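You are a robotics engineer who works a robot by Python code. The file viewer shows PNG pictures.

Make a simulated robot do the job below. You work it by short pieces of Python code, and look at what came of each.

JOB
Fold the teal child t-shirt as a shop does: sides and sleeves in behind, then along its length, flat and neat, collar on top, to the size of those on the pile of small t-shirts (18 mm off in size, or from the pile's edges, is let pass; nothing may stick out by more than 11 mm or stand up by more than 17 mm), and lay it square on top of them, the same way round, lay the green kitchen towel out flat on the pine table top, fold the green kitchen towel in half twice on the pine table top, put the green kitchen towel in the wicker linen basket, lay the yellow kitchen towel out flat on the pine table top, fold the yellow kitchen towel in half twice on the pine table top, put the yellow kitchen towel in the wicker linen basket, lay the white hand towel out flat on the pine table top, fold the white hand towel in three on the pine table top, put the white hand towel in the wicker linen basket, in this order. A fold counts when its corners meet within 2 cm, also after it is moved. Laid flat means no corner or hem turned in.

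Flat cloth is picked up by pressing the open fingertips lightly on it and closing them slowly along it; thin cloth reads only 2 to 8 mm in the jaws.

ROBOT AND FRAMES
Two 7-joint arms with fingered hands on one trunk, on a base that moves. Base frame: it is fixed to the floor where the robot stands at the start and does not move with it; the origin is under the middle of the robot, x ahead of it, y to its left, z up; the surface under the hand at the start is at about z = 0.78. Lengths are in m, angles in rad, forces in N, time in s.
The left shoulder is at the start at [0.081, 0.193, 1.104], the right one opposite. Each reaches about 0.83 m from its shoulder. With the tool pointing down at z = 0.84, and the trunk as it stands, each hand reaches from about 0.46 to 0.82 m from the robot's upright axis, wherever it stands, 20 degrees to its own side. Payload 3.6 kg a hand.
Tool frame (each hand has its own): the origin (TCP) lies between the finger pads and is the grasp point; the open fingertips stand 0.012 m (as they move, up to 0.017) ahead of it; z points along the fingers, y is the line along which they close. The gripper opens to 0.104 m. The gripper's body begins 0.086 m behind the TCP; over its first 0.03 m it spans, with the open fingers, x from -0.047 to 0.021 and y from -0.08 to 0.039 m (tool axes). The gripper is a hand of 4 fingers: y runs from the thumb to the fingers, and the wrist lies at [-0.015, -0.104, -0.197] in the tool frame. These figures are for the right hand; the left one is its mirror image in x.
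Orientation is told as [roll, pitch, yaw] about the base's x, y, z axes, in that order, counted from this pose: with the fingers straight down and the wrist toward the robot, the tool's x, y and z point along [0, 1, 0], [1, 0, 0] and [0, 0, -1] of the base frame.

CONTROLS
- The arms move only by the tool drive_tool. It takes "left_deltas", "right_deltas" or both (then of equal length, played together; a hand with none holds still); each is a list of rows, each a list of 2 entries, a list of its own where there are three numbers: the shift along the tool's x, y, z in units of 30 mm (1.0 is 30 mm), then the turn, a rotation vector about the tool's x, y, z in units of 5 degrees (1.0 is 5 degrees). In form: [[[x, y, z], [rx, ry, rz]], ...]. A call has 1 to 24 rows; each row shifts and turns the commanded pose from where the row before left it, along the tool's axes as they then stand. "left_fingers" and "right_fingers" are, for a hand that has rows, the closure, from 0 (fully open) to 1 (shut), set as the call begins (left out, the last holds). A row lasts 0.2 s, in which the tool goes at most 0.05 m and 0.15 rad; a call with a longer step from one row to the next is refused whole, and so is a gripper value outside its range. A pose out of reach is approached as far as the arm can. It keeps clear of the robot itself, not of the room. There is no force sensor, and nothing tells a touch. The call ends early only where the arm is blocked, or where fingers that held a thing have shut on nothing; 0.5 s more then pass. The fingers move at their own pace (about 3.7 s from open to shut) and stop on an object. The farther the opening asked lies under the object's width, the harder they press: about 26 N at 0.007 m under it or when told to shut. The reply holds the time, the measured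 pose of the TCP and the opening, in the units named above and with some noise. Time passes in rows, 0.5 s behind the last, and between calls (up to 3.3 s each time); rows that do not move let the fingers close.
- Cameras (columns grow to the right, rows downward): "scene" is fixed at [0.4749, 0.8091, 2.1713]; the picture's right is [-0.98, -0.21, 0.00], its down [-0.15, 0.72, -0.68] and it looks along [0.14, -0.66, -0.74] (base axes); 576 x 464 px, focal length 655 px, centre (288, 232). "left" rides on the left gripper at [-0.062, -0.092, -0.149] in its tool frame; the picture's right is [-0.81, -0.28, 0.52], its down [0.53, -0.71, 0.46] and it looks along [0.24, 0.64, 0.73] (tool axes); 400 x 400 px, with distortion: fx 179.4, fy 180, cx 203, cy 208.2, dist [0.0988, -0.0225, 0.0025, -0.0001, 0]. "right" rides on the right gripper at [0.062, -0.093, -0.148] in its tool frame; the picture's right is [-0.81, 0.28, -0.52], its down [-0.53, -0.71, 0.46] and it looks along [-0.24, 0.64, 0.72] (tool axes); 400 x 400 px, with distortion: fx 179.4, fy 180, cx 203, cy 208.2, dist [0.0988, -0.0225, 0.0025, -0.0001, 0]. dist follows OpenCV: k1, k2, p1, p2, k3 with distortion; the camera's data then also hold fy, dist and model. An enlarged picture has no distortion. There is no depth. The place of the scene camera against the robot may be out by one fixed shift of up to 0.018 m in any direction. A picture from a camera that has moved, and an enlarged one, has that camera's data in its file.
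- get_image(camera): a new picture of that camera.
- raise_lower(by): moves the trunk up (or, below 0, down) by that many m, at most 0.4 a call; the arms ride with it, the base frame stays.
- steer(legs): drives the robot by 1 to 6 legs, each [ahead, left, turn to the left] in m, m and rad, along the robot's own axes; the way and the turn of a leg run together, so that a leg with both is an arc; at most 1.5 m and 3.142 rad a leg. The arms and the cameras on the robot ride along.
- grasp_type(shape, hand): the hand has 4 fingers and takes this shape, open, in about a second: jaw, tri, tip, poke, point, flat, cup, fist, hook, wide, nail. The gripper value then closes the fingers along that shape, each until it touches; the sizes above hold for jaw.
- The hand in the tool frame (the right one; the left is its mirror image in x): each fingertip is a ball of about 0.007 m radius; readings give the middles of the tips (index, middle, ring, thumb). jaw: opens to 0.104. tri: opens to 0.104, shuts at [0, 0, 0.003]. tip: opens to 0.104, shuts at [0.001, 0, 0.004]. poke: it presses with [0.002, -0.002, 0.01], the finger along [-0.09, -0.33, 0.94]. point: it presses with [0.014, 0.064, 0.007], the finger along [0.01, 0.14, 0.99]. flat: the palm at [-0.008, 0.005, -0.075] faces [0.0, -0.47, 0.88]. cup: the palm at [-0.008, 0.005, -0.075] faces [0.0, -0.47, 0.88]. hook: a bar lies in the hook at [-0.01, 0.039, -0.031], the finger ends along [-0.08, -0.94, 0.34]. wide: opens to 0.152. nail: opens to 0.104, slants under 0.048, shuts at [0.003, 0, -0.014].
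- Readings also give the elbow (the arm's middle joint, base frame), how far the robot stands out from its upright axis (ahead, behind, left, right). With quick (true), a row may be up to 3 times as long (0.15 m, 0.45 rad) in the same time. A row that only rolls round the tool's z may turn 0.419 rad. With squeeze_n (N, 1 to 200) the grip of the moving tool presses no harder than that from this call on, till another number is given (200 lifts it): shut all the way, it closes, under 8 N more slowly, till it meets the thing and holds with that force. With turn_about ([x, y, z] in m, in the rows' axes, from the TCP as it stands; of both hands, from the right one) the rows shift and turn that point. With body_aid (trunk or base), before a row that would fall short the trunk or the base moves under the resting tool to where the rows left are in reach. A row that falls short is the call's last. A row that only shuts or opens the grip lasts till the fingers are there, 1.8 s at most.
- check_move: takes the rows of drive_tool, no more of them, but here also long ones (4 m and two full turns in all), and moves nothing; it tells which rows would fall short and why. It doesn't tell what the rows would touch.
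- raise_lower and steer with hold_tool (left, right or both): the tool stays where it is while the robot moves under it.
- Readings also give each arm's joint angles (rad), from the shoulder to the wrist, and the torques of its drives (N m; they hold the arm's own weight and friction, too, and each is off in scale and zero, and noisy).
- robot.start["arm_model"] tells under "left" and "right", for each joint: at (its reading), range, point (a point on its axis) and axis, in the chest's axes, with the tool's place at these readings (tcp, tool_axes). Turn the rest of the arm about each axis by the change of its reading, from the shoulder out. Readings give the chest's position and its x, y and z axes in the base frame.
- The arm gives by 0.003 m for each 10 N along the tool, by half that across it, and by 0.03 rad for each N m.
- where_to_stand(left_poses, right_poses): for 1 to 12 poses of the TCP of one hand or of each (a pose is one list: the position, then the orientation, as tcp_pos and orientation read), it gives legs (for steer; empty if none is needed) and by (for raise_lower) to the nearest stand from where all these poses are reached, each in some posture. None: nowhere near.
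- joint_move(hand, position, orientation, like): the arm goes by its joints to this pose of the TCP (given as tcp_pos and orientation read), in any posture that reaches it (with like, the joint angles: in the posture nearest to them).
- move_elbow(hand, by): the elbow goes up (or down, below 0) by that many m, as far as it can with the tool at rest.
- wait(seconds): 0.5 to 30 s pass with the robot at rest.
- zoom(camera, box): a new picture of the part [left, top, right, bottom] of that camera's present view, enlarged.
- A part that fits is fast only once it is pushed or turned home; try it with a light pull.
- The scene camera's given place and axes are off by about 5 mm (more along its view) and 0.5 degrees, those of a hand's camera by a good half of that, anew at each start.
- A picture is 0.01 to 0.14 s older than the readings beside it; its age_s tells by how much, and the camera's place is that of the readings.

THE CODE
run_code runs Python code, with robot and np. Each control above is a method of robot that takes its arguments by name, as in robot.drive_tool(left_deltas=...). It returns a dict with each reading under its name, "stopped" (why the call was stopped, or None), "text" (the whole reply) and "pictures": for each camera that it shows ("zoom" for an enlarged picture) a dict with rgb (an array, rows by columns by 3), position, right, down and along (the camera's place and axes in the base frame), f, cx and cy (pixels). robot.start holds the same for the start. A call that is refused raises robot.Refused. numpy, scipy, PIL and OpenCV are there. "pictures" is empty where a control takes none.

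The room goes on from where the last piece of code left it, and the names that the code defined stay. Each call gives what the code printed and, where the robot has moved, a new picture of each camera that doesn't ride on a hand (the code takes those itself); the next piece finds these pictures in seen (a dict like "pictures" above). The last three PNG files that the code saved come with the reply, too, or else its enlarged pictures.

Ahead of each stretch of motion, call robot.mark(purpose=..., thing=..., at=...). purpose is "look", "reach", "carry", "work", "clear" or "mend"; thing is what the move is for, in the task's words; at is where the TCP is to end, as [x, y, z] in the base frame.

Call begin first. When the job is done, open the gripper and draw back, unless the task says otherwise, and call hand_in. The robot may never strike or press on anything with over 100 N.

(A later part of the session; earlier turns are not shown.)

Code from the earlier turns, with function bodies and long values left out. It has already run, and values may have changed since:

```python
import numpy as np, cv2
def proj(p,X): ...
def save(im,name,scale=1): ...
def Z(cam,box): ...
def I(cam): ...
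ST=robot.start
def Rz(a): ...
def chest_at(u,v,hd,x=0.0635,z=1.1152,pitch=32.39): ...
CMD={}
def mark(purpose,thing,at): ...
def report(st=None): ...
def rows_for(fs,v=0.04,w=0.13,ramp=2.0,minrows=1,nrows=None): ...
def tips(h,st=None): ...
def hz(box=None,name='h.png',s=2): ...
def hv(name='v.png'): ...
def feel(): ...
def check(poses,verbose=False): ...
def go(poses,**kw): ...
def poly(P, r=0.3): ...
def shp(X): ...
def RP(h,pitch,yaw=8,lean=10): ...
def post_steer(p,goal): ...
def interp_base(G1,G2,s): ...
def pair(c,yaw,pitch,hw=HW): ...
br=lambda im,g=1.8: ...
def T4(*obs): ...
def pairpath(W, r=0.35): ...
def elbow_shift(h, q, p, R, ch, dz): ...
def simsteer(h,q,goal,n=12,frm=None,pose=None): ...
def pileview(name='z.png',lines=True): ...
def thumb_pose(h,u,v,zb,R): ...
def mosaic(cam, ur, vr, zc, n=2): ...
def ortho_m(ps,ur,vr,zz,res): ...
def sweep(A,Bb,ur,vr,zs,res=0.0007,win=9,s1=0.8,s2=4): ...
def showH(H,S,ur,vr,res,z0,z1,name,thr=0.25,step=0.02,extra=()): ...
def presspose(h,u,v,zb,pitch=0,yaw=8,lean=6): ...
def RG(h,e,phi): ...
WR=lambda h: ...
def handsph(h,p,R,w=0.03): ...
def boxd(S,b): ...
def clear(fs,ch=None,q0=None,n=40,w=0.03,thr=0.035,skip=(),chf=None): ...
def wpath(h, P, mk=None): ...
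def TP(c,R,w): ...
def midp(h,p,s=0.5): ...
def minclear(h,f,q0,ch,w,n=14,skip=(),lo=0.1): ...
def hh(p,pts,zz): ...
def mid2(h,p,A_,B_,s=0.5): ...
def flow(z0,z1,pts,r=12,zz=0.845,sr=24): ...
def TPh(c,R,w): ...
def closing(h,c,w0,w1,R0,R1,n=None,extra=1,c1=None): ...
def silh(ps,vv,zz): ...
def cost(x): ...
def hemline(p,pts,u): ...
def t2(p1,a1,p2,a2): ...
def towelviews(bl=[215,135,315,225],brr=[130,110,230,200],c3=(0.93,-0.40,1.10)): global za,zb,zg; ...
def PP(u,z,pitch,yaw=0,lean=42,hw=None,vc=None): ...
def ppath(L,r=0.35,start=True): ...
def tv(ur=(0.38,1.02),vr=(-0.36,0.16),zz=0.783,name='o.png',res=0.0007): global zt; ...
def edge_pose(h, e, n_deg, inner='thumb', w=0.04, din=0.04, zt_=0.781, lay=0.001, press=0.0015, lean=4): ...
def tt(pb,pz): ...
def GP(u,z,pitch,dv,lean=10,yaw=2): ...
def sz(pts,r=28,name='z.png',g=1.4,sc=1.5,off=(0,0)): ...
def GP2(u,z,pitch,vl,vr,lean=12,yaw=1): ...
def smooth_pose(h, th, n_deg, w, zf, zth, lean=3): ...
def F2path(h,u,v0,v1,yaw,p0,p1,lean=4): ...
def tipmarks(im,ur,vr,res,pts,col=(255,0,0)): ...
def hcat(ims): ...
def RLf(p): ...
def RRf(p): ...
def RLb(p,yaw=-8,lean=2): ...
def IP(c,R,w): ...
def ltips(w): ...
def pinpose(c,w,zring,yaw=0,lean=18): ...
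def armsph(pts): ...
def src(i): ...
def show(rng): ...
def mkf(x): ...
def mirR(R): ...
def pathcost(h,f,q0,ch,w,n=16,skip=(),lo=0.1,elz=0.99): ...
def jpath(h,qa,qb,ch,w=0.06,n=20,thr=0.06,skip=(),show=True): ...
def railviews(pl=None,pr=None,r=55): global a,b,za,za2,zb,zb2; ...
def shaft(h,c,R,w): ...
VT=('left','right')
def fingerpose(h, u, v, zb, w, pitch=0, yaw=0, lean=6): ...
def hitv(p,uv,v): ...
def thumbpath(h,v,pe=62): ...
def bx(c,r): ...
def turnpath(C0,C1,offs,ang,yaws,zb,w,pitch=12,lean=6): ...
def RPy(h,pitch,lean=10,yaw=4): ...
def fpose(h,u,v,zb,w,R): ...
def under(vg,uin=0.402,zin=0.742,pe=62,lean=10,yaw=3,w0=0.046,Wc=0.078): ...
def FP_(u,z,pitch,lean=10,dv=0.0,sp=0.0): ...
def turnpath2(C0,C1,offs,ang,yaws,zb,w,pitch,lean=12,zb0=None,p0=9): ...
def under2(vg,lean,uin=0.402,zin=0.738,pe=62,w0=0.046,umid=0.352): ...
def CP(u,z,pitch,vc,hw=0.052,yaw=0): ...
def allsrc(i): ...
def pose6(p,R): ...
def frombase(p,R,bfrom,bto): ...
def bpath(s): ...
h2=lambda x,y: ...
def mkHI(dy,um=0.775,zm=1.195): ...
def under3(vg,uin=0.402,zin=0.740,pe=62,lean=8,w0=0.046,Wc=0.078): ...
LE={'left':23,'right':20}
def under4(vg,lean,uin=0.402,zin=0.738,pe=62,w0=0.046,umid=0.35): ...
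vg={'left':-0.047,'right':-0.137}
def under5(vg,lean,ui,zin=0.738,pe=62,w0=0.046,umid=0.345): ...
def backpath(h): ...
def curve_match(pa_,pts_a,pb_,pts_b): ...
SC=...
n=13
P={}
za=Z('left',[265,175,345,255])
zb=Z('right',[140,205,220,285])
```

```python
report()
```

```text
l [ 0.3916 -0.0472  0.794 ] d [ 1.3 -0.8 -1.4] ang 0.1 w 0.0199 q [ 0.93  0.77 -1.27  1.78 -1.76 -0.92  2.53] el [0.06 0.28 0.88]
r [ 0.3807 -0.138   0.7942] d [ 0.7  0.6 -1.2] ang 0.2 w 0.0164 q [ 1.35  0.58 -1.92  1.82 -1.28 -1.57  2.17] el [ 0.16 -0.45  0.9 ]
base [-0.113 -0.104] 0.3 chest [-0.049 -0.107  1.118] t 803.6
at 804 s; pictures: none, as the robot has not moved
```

```python
import linecache
ks=sorted(int(k[4:]) for k in linecache.cache if k.startswith('code') and k[4:].isdigit())
print(ks[-1])
hits=[i for i in ks if 'CP(' in src(i)]
print(hits)
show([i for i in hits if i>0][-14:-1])
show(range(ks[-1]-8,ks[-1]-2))
a,b=hz()
tv((0.30,0.66),(-0.25,0.05),0.79,res=0.0005)
```

```text
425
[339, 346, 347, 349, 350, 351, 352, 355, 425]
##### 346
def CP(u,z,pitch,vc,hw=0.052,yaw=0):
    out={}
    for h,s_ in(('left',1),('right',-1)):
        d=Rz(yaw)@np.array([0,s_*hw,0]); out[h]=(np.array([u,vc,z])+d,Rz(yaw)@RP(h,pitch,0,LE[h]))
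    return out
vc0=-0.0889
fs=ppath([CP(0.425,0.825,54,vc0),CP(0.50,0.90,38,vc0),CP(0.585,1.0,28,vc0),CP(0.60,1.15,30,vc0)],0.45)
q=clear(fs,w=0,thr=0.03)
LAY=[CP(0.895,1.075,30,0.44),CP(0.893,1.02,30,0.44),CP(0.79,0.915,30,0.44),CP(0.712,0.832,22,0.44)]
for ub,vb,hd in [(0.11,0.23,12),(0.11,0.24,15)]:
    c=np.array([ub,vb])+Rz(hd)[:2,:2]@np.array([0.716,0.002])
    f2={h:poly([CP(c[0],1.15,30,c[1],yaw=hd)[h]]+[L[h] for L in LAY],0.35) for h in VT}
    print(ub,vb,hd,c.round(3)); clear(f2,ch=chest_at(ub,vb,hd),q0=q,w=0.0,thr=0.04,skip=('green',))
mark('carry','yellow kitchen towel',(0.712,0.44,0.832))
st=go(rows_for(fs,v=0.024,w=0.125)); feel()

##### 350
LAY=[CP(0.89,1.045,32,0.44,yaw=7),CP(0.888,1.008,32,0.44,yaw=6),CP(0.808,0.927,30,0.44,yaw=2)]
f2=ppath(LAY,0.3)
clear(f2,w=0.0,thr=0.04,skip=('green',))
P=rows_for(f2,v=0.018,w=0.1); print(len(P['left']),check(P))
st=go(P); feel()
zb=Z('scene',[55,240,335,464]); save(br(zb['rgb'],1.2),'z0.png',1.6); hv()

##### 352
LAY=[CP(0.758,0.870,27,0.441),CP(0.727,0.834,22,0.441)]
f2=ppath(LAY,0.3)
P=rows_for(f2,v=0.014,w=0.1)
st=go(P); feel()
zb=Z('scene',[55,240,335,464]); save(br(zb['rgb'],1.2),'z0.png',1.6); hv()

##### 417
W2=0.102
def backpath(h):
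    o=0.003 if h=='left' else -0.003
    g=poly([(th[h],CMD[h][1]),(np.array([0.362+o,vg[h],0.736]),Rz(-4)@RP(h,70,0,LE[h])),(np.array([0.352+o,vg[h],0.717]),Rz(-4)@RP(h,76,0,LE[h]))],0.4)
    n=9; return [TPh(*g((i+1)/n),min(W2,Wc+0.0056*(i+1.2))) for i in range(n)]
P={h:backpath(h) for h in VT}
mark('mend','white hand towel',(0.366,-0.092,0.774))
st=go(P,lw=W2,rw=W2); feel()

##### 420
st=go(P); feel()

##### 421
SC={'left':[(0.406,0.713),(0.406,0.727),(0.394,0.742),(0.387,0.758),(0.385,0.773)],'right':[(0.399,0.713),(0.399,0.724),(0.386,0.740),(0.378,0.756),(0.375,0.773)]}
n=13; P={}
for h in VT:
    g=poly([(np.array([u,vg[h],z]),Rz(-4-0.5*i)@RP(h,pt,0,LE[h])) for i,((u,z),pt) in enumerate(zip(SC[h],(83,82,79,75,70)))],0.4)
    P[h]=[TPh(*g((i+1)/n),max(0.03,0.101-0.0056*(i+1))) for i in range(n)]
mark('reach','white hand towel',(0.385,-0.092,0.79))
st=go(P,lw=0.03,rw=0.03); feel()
at 804 s; pictures: h.png, o.png
```

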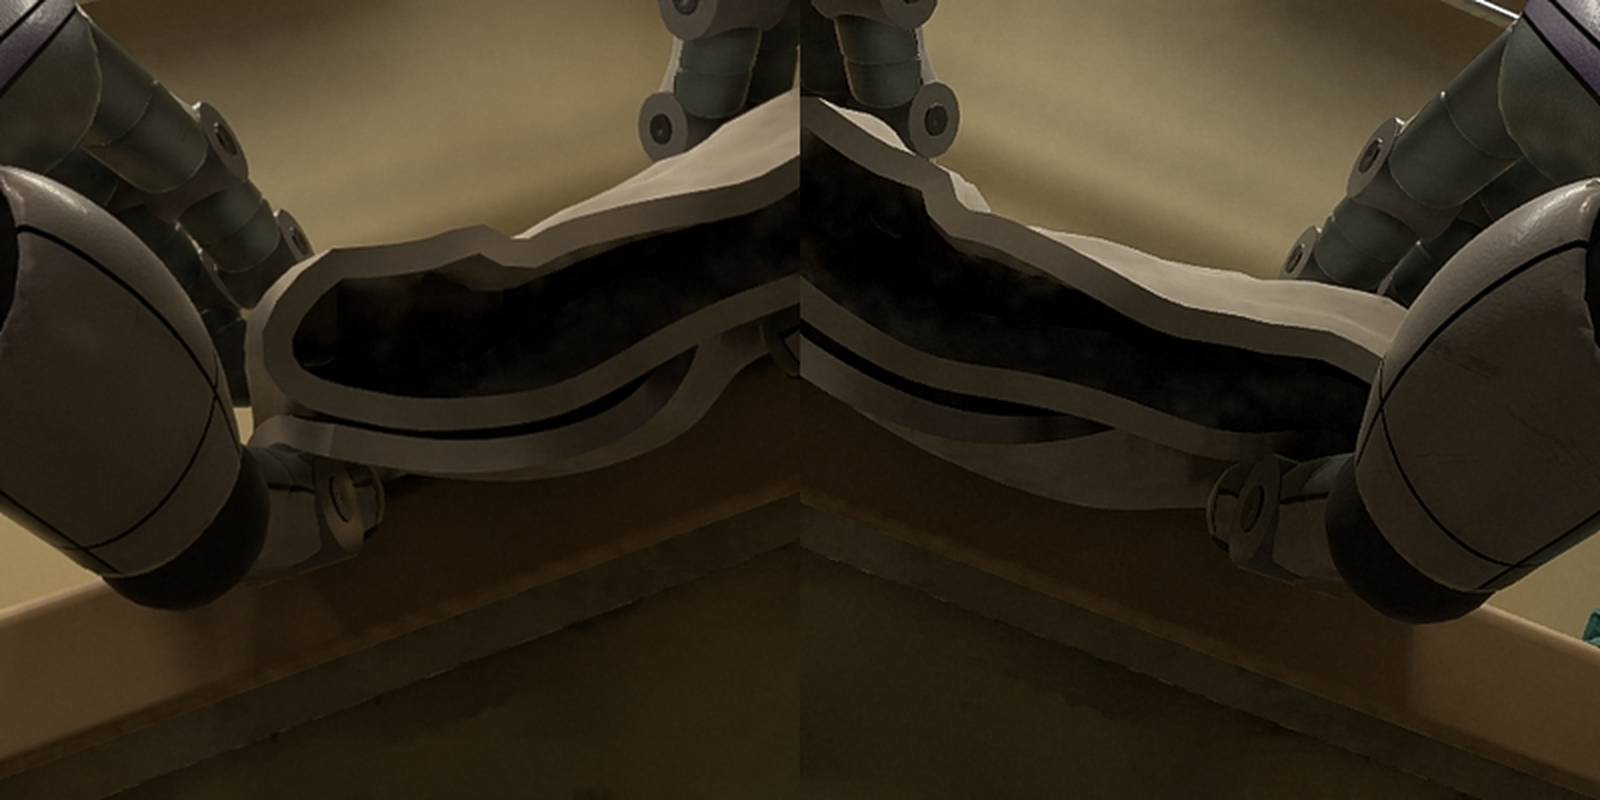

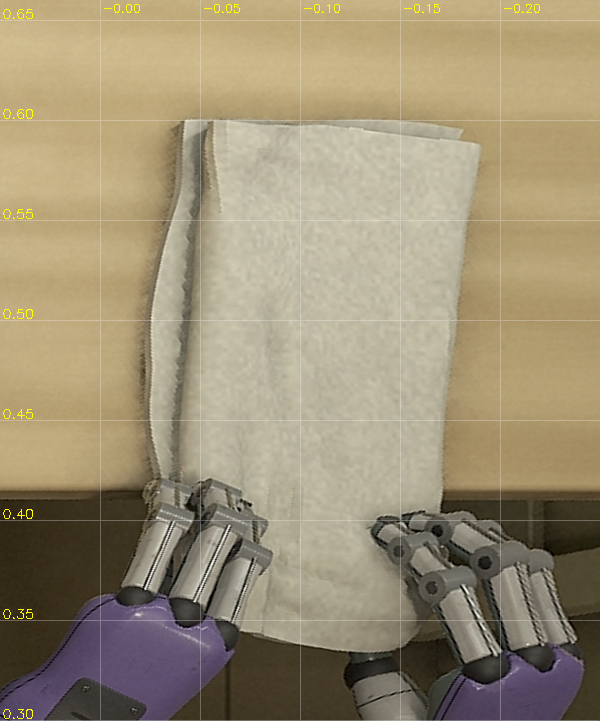

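```python
feel()
for h in VT:
    print(h,tips(h).round(4), CMD[h][0].round(4), (CMD[h][0]+CMD[h][1]@np.array([0,-0.015-0.0078,0.003])).round(4))
print(ST['text'][:1200])
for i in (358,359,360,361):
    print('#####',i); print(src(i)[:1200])
```

```text
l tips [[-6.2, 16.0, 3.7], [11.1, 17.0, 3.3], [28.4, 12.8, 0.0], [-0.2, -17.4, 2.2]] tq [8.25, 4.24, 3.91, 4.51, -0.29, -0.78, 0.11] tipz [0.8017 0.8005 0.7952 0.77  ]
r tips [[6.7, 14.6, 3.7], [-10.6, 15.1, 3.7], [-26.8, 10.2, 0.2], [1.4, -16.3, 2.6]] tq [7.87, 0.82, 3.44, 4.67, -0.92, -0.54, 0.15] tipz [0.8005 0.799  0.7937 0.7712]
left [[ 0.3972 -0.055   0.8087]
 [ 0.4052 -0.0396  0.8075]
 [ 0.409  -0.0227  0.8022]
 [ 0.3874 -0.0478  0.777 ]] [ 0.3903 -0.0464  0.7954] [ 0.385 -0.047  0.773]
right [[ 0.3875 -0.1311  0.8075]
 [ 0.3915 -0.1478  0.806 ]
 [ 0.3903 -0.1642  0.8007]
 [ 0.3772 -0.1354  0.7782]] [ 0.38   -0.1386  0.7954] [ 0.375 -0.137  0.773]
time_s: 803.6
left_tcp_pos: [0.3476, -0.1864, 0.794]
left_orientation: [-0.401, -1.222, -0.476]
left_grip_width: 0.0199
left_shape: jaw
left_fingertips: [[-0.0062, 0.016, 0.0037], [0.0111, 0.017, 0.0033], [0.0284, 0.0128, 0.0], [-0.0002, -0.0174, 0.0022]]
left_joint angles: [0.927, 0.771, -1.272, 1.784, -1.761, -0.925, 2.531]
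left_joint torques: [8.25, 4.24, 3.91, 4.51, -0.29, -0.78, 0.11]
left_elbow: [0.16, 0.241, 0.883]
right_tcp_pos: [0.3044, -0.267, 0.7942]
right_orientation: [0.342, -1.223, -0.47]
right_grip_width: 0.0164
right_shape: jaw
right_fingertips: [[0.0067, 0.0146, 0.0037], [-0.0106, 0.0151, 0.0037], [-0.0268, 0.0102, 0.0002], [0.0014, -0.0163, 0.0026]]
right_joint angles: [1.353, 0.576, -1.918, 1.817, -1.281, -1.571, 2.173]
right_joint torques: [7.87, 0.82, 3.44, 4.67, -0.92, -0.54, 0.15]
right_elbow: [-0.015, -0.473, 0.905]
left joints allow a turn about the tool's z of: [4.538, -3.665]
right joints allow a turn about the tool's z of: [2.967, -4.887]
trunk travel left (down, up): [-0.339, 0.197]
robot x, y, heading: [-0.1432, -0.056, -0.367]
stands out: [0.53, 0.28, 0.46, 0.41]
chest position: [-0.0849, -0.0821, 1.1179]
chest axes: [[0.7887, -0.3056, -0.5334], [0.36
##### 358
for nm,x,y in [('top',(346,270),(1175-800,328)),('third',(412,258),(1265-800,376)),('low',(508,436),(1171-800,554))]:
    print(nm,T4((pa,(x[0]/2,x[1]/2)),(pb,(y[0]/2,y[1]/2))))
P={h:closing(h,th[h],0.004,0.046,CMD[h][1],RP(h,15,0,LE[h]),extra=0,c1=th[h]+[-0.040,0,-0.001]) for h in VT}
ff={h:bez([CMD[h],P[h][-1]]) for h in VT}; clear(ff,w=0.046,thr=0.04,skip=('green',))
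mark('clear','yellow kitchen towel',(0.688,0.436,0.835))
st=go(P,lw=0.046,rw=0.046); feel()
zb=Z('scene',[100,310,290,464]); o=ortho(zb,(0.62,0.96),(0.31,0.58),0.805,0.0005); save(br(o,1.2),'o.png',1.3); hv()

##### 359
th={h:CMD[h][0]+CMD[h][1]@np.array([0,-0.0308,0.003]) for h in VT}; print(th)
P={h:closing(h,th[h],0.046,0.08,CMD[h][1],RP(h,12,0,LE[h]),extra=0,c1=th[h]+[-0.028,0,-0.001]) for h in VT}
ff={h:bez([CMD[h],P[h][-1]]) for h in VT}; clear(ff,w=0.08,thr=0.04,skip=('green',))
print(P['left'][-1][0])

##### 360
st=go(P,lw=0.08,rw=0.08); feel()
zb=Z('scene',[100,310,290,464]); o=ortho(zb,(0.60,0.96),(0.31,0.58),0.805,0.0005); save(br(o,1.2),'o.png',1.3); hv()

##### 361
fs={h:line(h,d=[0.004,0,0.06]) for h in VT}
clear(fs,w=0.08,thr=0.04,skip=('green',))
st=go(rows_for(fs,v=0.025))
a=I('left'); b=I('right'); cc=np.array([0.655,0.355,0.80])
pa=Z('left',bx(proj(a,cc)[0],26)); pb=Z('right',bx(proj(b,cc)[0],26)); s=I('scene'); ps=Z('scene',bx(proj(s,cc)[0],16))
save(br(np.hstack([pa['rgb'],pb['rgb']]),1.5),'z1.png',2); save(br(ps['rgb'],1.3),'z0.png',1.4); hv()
at 804 s; pictures: none, as the robot has not moved
```

```python
P={h:[(CMD[h][0]+np.array([0,0,-0.0003*min(i+1,4)]),CMD[h][1]) for i in range(5)] for h in VT}
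mark('reach','white hand towel',(0.385,-0.092,0.794))
st=go(P,lw=0.0,rw=0.0); feel()
hz([150,170,290,310])
tv((0.30,0.66),(-0.25,0.05),0.79,res=0.0005)
```

```text
l [ 0.3918 -0.0473  0.7929] d [ 1.5 -1.  -1.3] ang 0.1 w 0.0082 q [ 0.93  0.77 -1.27  1.78 -1.77 -0.93  2.53] el [0.06 0.28 0.88]
r [ 0.3807 -0.138   0.793 ] d [ 0.7  0.6 -1.2] ang 0.2 w 0.0062 q [ 1.35  0.57 -1.92  1.81 -1.28 -1.57  2.18] el [ 0.16 -0.45  0.9 ]
base [-0.113 -0.104] 0.3 chest [-0.049 -0.107  1.118] t 805.4
l tips [[-7.6, 12.3, 3.6], [11.3, 10.6, 3.9], [28.3, 5.4, -0.3], [-2.0, -7.7, 1.3]] tq [8.56, 4.45, 3.57, 4.53, -0.2, -0.67, 0.08] tipz [0.7974 0.7931 0.7873 0.7785]
r tips [[13.4, 8.4, 2.2], [-11.6, 11.3, 3.1], [-27.2, 5.1, 0.1], [4.4, -9.1, 2.0]] tq [8.08, 0.73, 3.49, 5.22, -0.79, -0.46, 0.09] tipz [0.7947 0.7943 0.7877 0.7773]
at 806 s; pictures: scene, h.png, o.png
```

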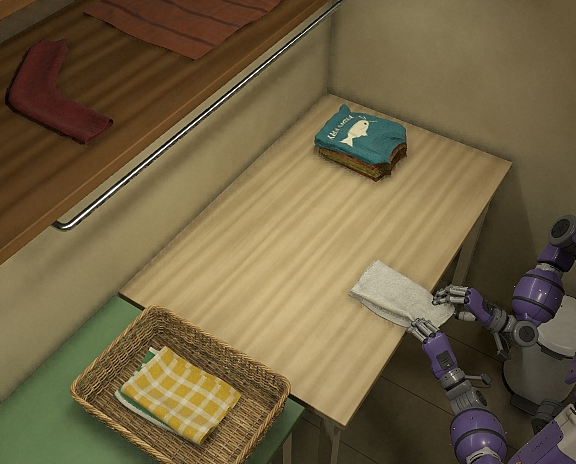

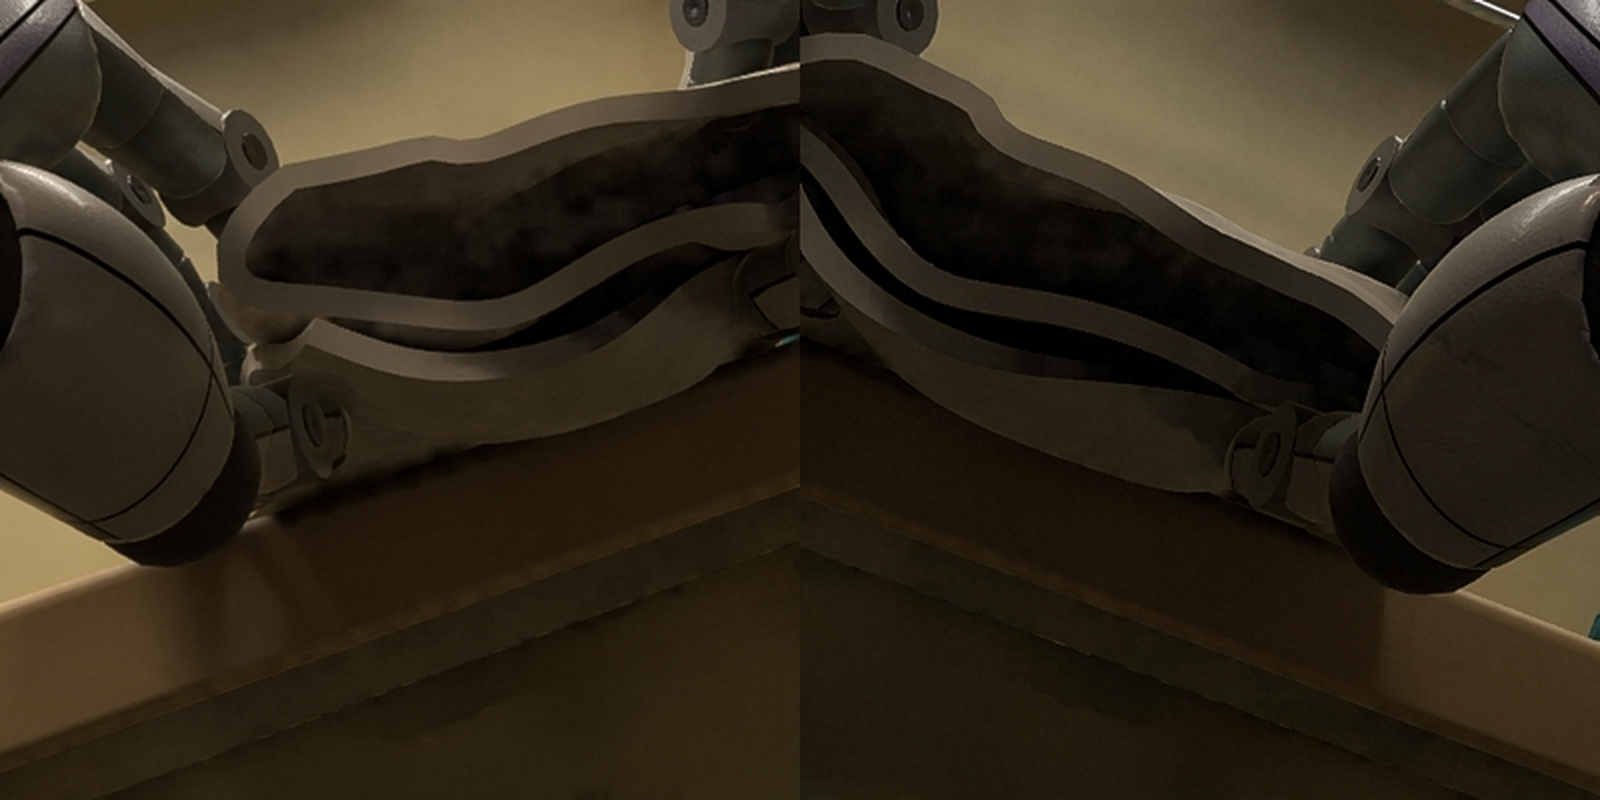

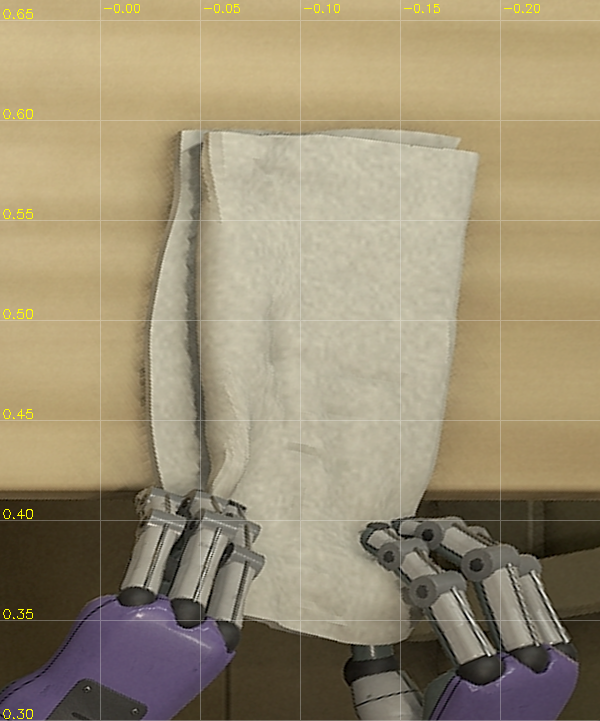

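```python
HW=0.0463
def CW(u,z,pt,vc,yaw=0): return CP(u,z,pt,vc,hw=HW,yaw=yaw)
fs=ppath([CW(0.42,0.825,54,-0.096,-6),CW(0.495,0.90,38,-0.103,-5),CW(0.58,1.0,28,-0.108,-3),CW(0.595,1.15,30,-0.105,0)],0.45)
q=clear(fs,w=0,thr=0.03)
LAY=[CW(0.90,1.075,32,0.44,7),CW(0.90,1.025,32,0.44,6),CW(0.82,0.945,30,0.44,2),CW(0.765,0.885,27,0.44),CW(0.72,0.85,21,0.44)]
for ub,vb,hd in [(0.11,0.27,12),(0.12,0.27,12),(0.12,0.28,10)]:
    c=np.array([ub,vb])+Rz(hd)[:2,:2]@np.array([0.708,0.0])
    f2={h:poly([CW(c[0],1.15,30,c[1],yaw=hd)[h]]+[L[h] for L in LAY],0.35) for h in VT}
    print(ub,vb,hd,c.round(3)); clear(f2,ch=chest_at(ub,vb,hd),q0=q,w=0.0,thr=0.04,skip=('green',))
pa=Z('left',[165,185,235,255]); pb=Z('right',[195,195,265,265]); 
a=I('left'); b=I('right')
pc=Z('right',bx(proj(b,np.array([0.39,-0.05,0.795]))[0],30)); pd=Z('left',bx(proj(a,np.array([0.38,-0.138,0.795]))[0],30))
save(br(np.vstack([np.hstack([pa['rgb'],pb['rgb']]),np.hstack([pc['rgb'],pd['rgb']])]),2.0),'h.png',1.6)
```

```text
left err 0.0 margin 0.47 (0.0, 7) q [ 2.29  0.6  -1.34  1.52  0.92 -0.9   1.15] el [0.24 0.24 1.16] | table 0.013@0.00#2
right err 0.0 margin 0.41 (0.43, 4) q [ 2.4   0.59 -1.5   1.53  0.93 -0.89  1.23] el [ 0.23 -0.45  1.18] | table 0.023@0.12#3
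  arms apart 0.030@0.88 #12 #12
0.11 0.27 12 [0.803 0.417]
left err 0.0 margin 0.63 (0.22, 4) q [ 1.68  0.82 -1.34  1.69  0.72 -0.49  1.04] el [0.31 0.72 1.01] | bskL 0.033@1.00#10
right err 0.0 margin 0.56 (0.0, 1) q [ 1.83  0.52 -1.6   1.83  0.2  -1.22  1.86] el [0.52 0.03 1.02] | bskR 0.025@1.00#10
  arms apart 0.030@0.07 #12 #12
0.12 0.27 12 [0.813 0.417]
left err 0.0 margin 0.67 (0.0, 1) q [ 1.67  0.85 -1.35  1.73  0.69 -0.49  1.08] el [0.32 0.73 1.01] | bskL 0.033@1.00#10
right err 0.0 margin 0.56 (0.0, 1) q [ 1.83  0.53 -1.61  1.87  0.19 -1.25  1.88] el [0.53 0.03 1.02] | bskR 0.025@1.00#10
  arms apart 0.030@0.07 #12 #12
0.12 0.28 10 [0.817 0.403]
left err 0.0 margin 0.67 (0.0, 1) q [ 1.66  0.89 -1.35  1.78  0.63 -0.51  1.15] el [0.32 0.74 1.01] | bskL 0.033@1.00#10
right err 0.0 margin 0.56 (0.0, 1) q [ 1.83  0.51 -1.6   1.86  0.19 -1.23  1.86] el [0.52 0.03 1.02] | bskR 0.025@1.00#10
  arms apart 0.030@0.50 #12 #12
at 806 s; pictures: h.png
```

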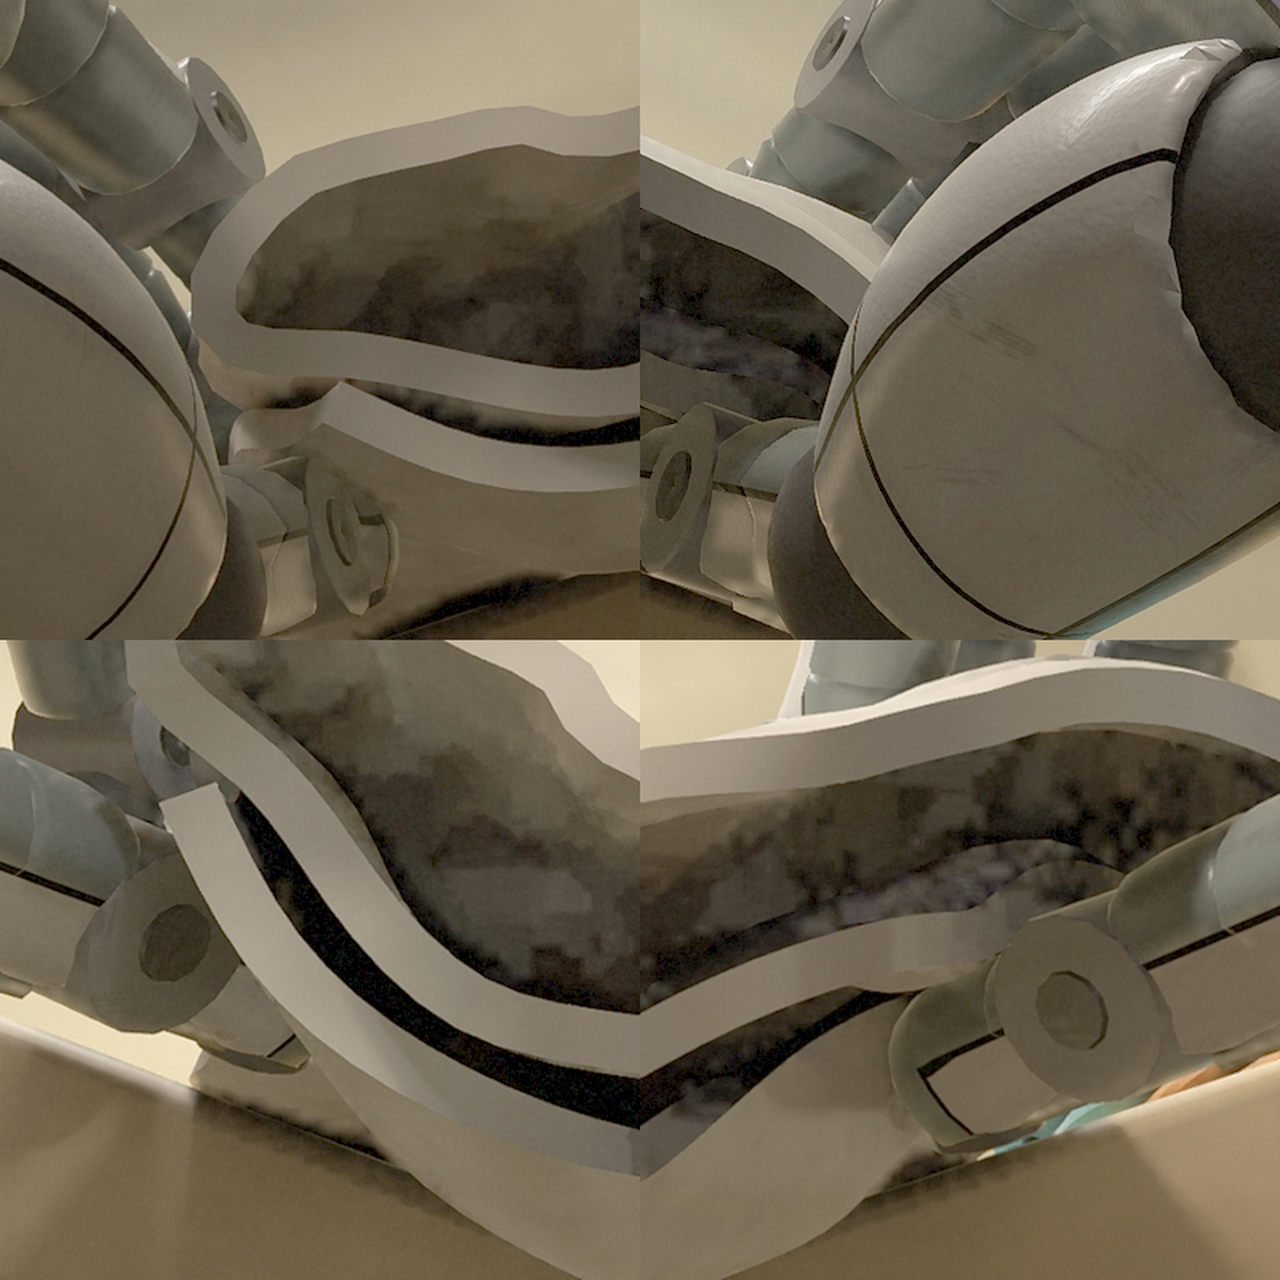

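```python
fs=ppath([CW(0.42,0.825,54,-0.096,-6),CW(0.495,0.90,38,-0.103,-5)],0.45)
mark('carry','white hand towel',(0.72,0.44,0.85))
st=go(rows_for(fs,v=0.02,w=0.11)); feel()
zf=sz([(0.52,-0.10,0.85)],r=55,g=1.3,sc=1.6,name='z0.png'); hv()
```

```text
l [ 0.501  -0.0585  0.8985] d [ 2.  -1.6 -1.5] ang 0.1 w 0.0008 q [ 1.55  0.82 -1.3   1.98 -0.1  -0.72  1.64] el [0.17 0.29 0.98]
r [ 0.4914 -0.148   0.8983] d [ 0.4  1.1 -1.7] ang 0.3 w 0.0031 q [ 1.79  0.73 -1.63  2.06 -0.18 -1.16  1.89] el [ 0.21 -0.48  1.02]
base [-0.113 -0.104] 0.3 chest [-0.049 -0.107  1.118] t 808.8
l tips [[-9.2, 11.2, 5.1], [11.8, 6.6, 2.8], [27.8, 2.2, 0.3], [1.1, -3.8, 1.4]] tq [13.03, 3.6, 6.82, 2.45, -0.53, -0.03, 0.04] tipz [0.8975 0.8899 0.8841 0.8878]
r tips [[4.7, 8.5, 4.3], [-10.2, 9.2, 4.0], [-28.4, 4.3, -0.5], [0.7, -9.8, 3.4]] tq [11.5, 2.09, 5.41, 2.91, -0.89, -0.52, 0.07] tipz [0.8946 0.8913 0.8867 0.8829]
at 809 s; pictures: scene, z0.png, v.png
```

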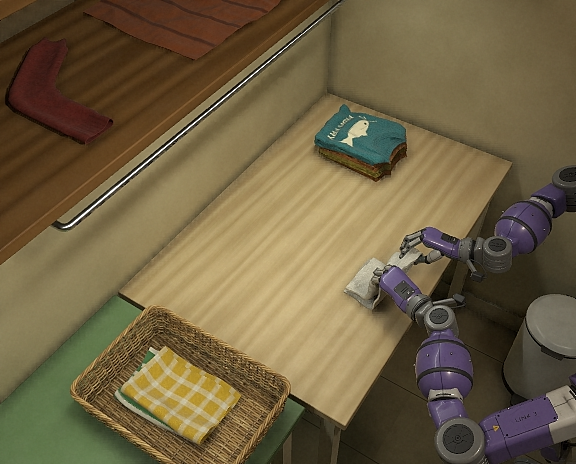

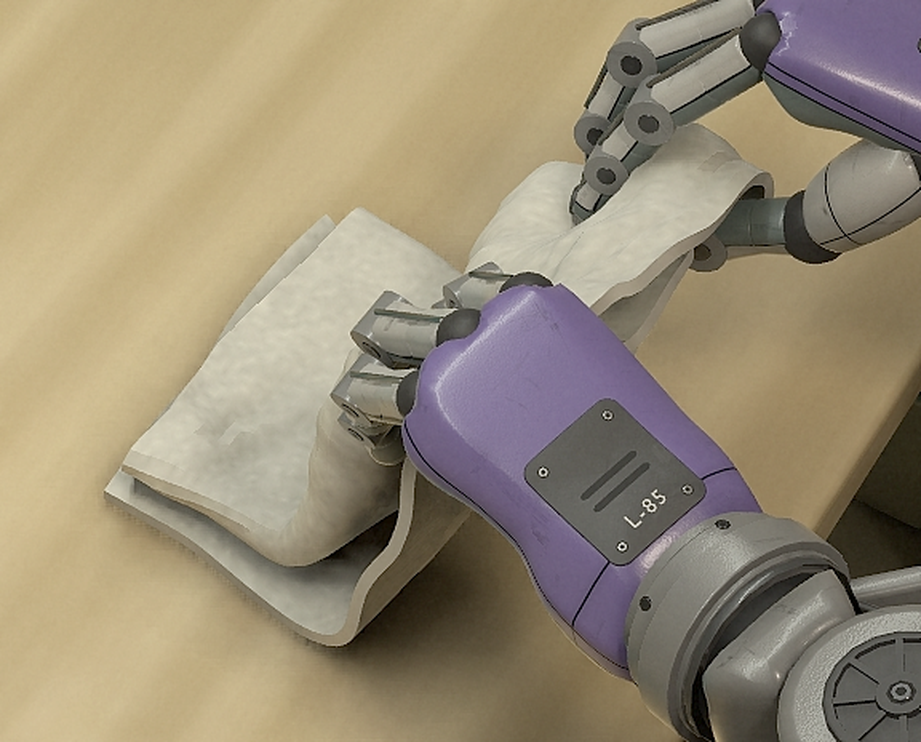

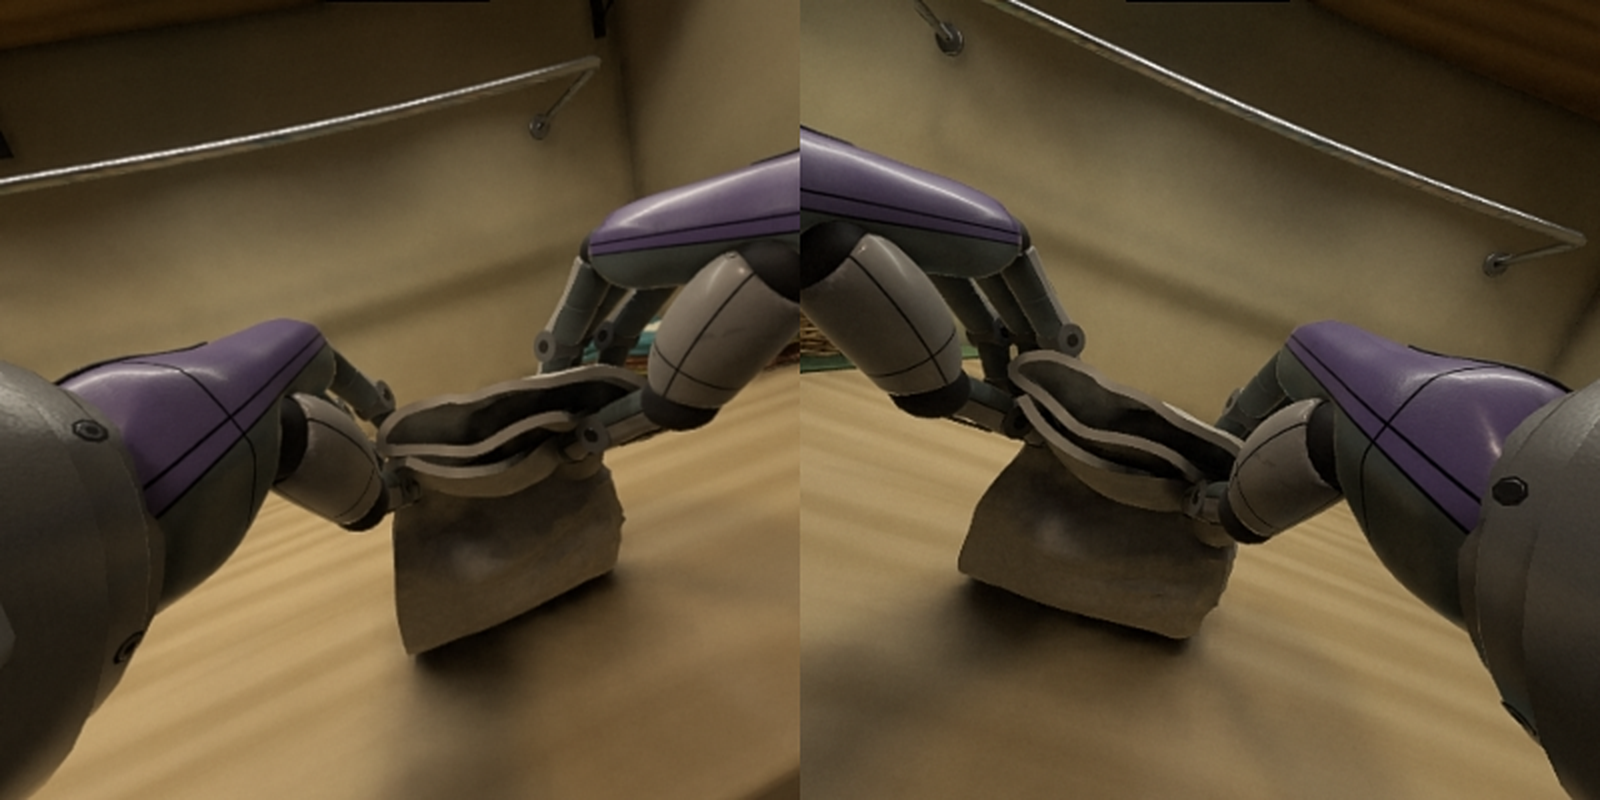

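```python
a=I('left'); b=I('right')
pa=Z('left',[165,185,235,255]); 
pc=Z('right',bx(proj(b,CMD['left'][0])[0],30)); pd=Z('left',bx(proj(a,CMD['right'][0])[0],30))
ps=sz([(0.505,-0.055,0.895)],r=16,g=1.3,sc=1.0,name='z0.png')
save(br(np.hstack([pa['rgb'],pc['rgb'],pd['rgb']]),2.0),'h.png',1.4)
```

```text
at 809 s; pictures: z0.png, h.png
```

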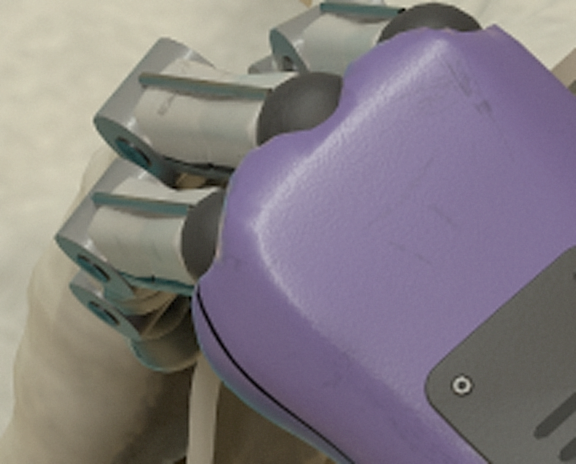

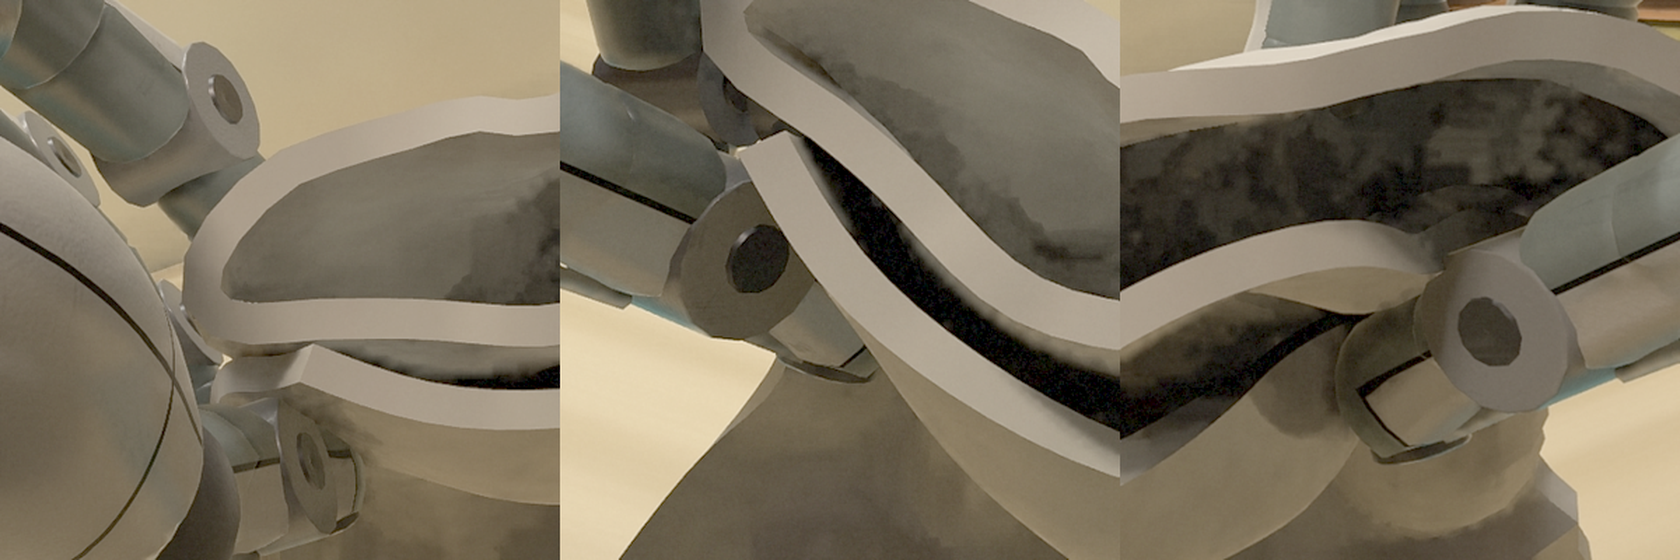

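```python
fs=ppath([CW(0.58,1.0,28,-0.108,-3),CW(0.595,1.15,30,-0.105,0)],0.45)
st=go(rows_for(fs,v=0.022,w=0.11)); feel()
zf=sz([(0.60,-0.10,1.05)],r=70,g=1.3,sc=1.5,name='z0.png'); a,b=hv()
```

```text
l [ 0.5968 -0.0605  1.1488] d [ 1.8 -1.8 -1.2] ang 0.2 w 0.0008 q [ 2.28  0.59 -1.35  1.52  0.92 -0.9   1.15] el [0.24 0.24 1.16]
r [ 0.596  -0.1493  1.1482] d [ 1.   2.  -1.8] ang 0.3 w 0.0023 q [ 2.38  0.58 -1.48  1.52  0.92 -0.9   1.22] el [ 0.24 -0.45  1.18]
base [-0.113 -0.104] 0.3 chest [-0.049 -0.107  1.119] t 812.4
l tips [[-9.2, 11.2, 5.1], [11.8, 6.6, 2.8], [28.5, 0.7, 0.6], [1.1, -3.8, 1.4]] tq [17.02, 1.39, 6.62, -0.33, -0.47, 0.52, 0.01] tipz [1.1464 1.1389 1.1321 1.1384]
r tips [[2.5, 7.3, 4.1], [-11.9, 7.7, 3.1], [-27.7, 2.9, 0.0], [0.3, -9.6, 3.0]] tq [13.76, 0.85, 5.72, -0.98, -0.6, 0.38, 0.06] tipz [1.1422 1.139  1.1345 1.1341]
at 813 s; pictures: scene, z0.png, v.png
```

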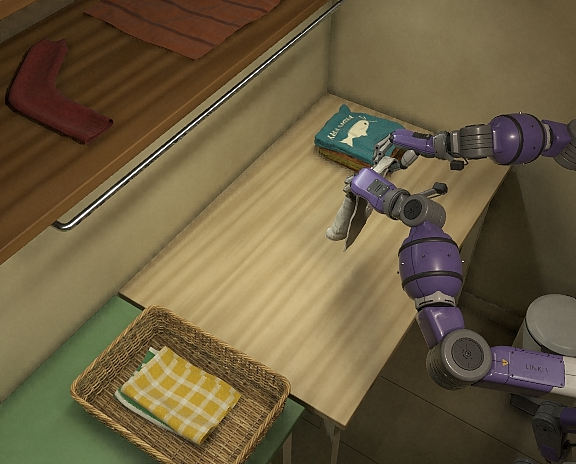

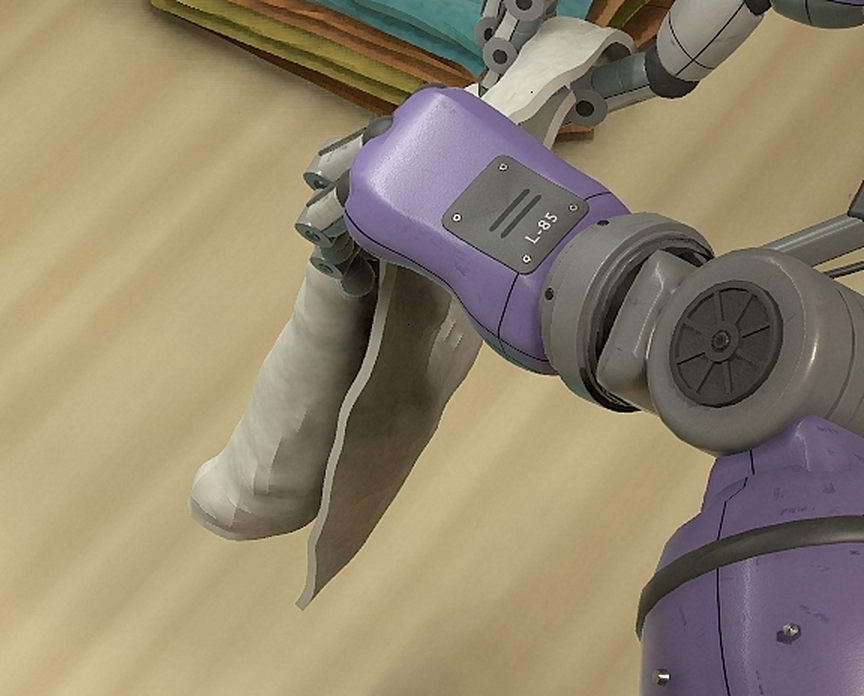

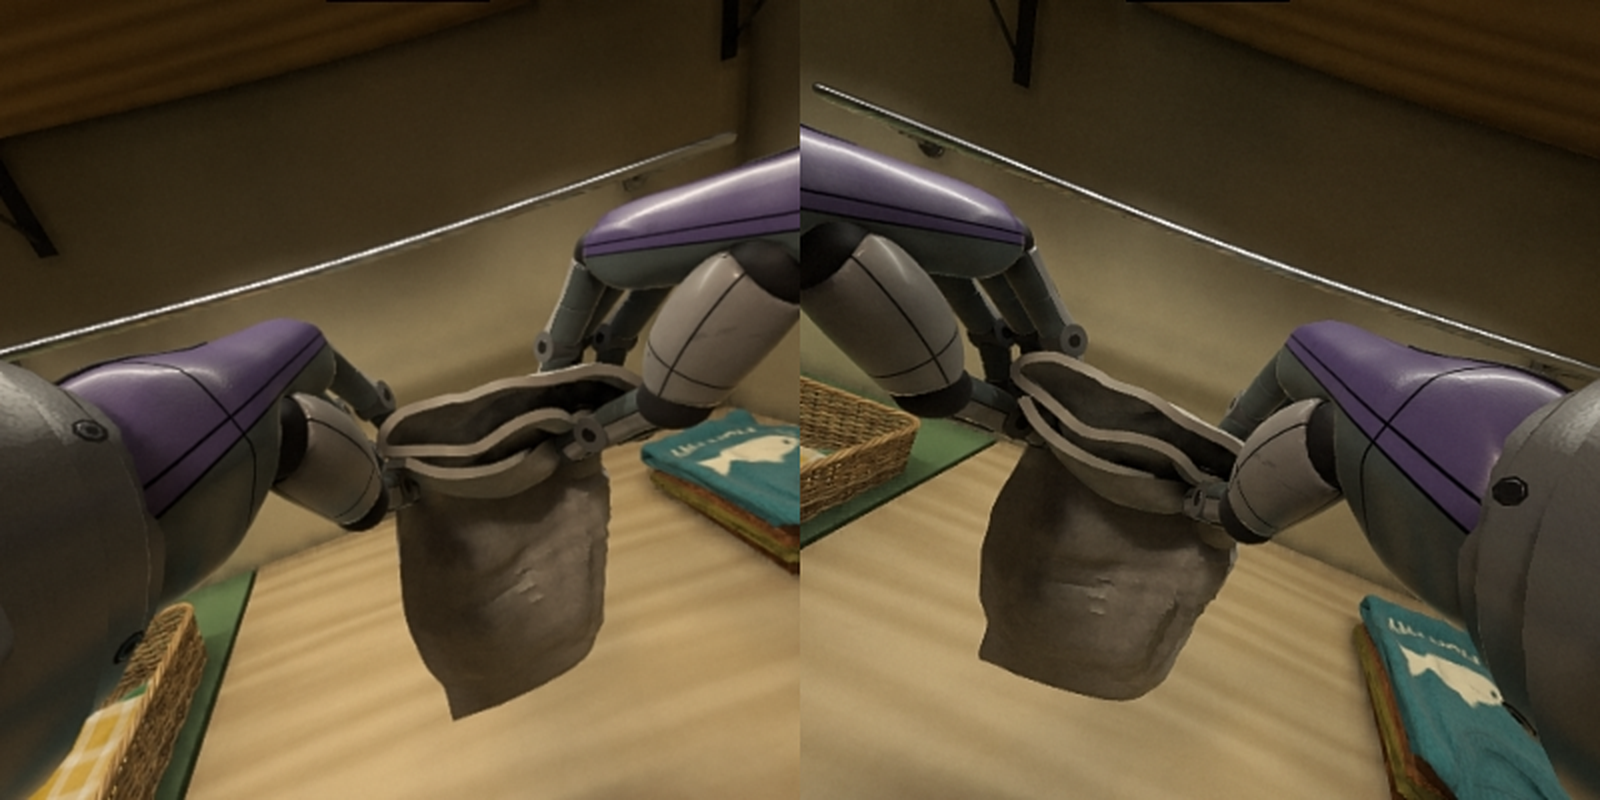

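```python
s=I('scene'); 
ca=Z('left',[205,290,315,400]); cb=Z('right',[80,280,210,400]); cs=Z('scene',[315,205,375,260])
save(br(ca['rgb'],1.5),'a.png',2); save(br(cb['rgb'],1.5),'b.png',2); save(br(cs['rgb'],1.3),'z0.png',1.6)
print(ca['rgb'].shape,cb['rgb'].shape,cs['rgb'].shape)
print(T4((a,(227.3,360)),(b,(90,329))))
```

```text
(400, 400, 3) (400, 400, 3) (464, 576, 3)
(array([ 0.6133, -0.0424,  0.9523]), [[0.1, 0.2], [0.1, -0.2]])
at 813 s; pictures: a.png, b.png, z0.png
```

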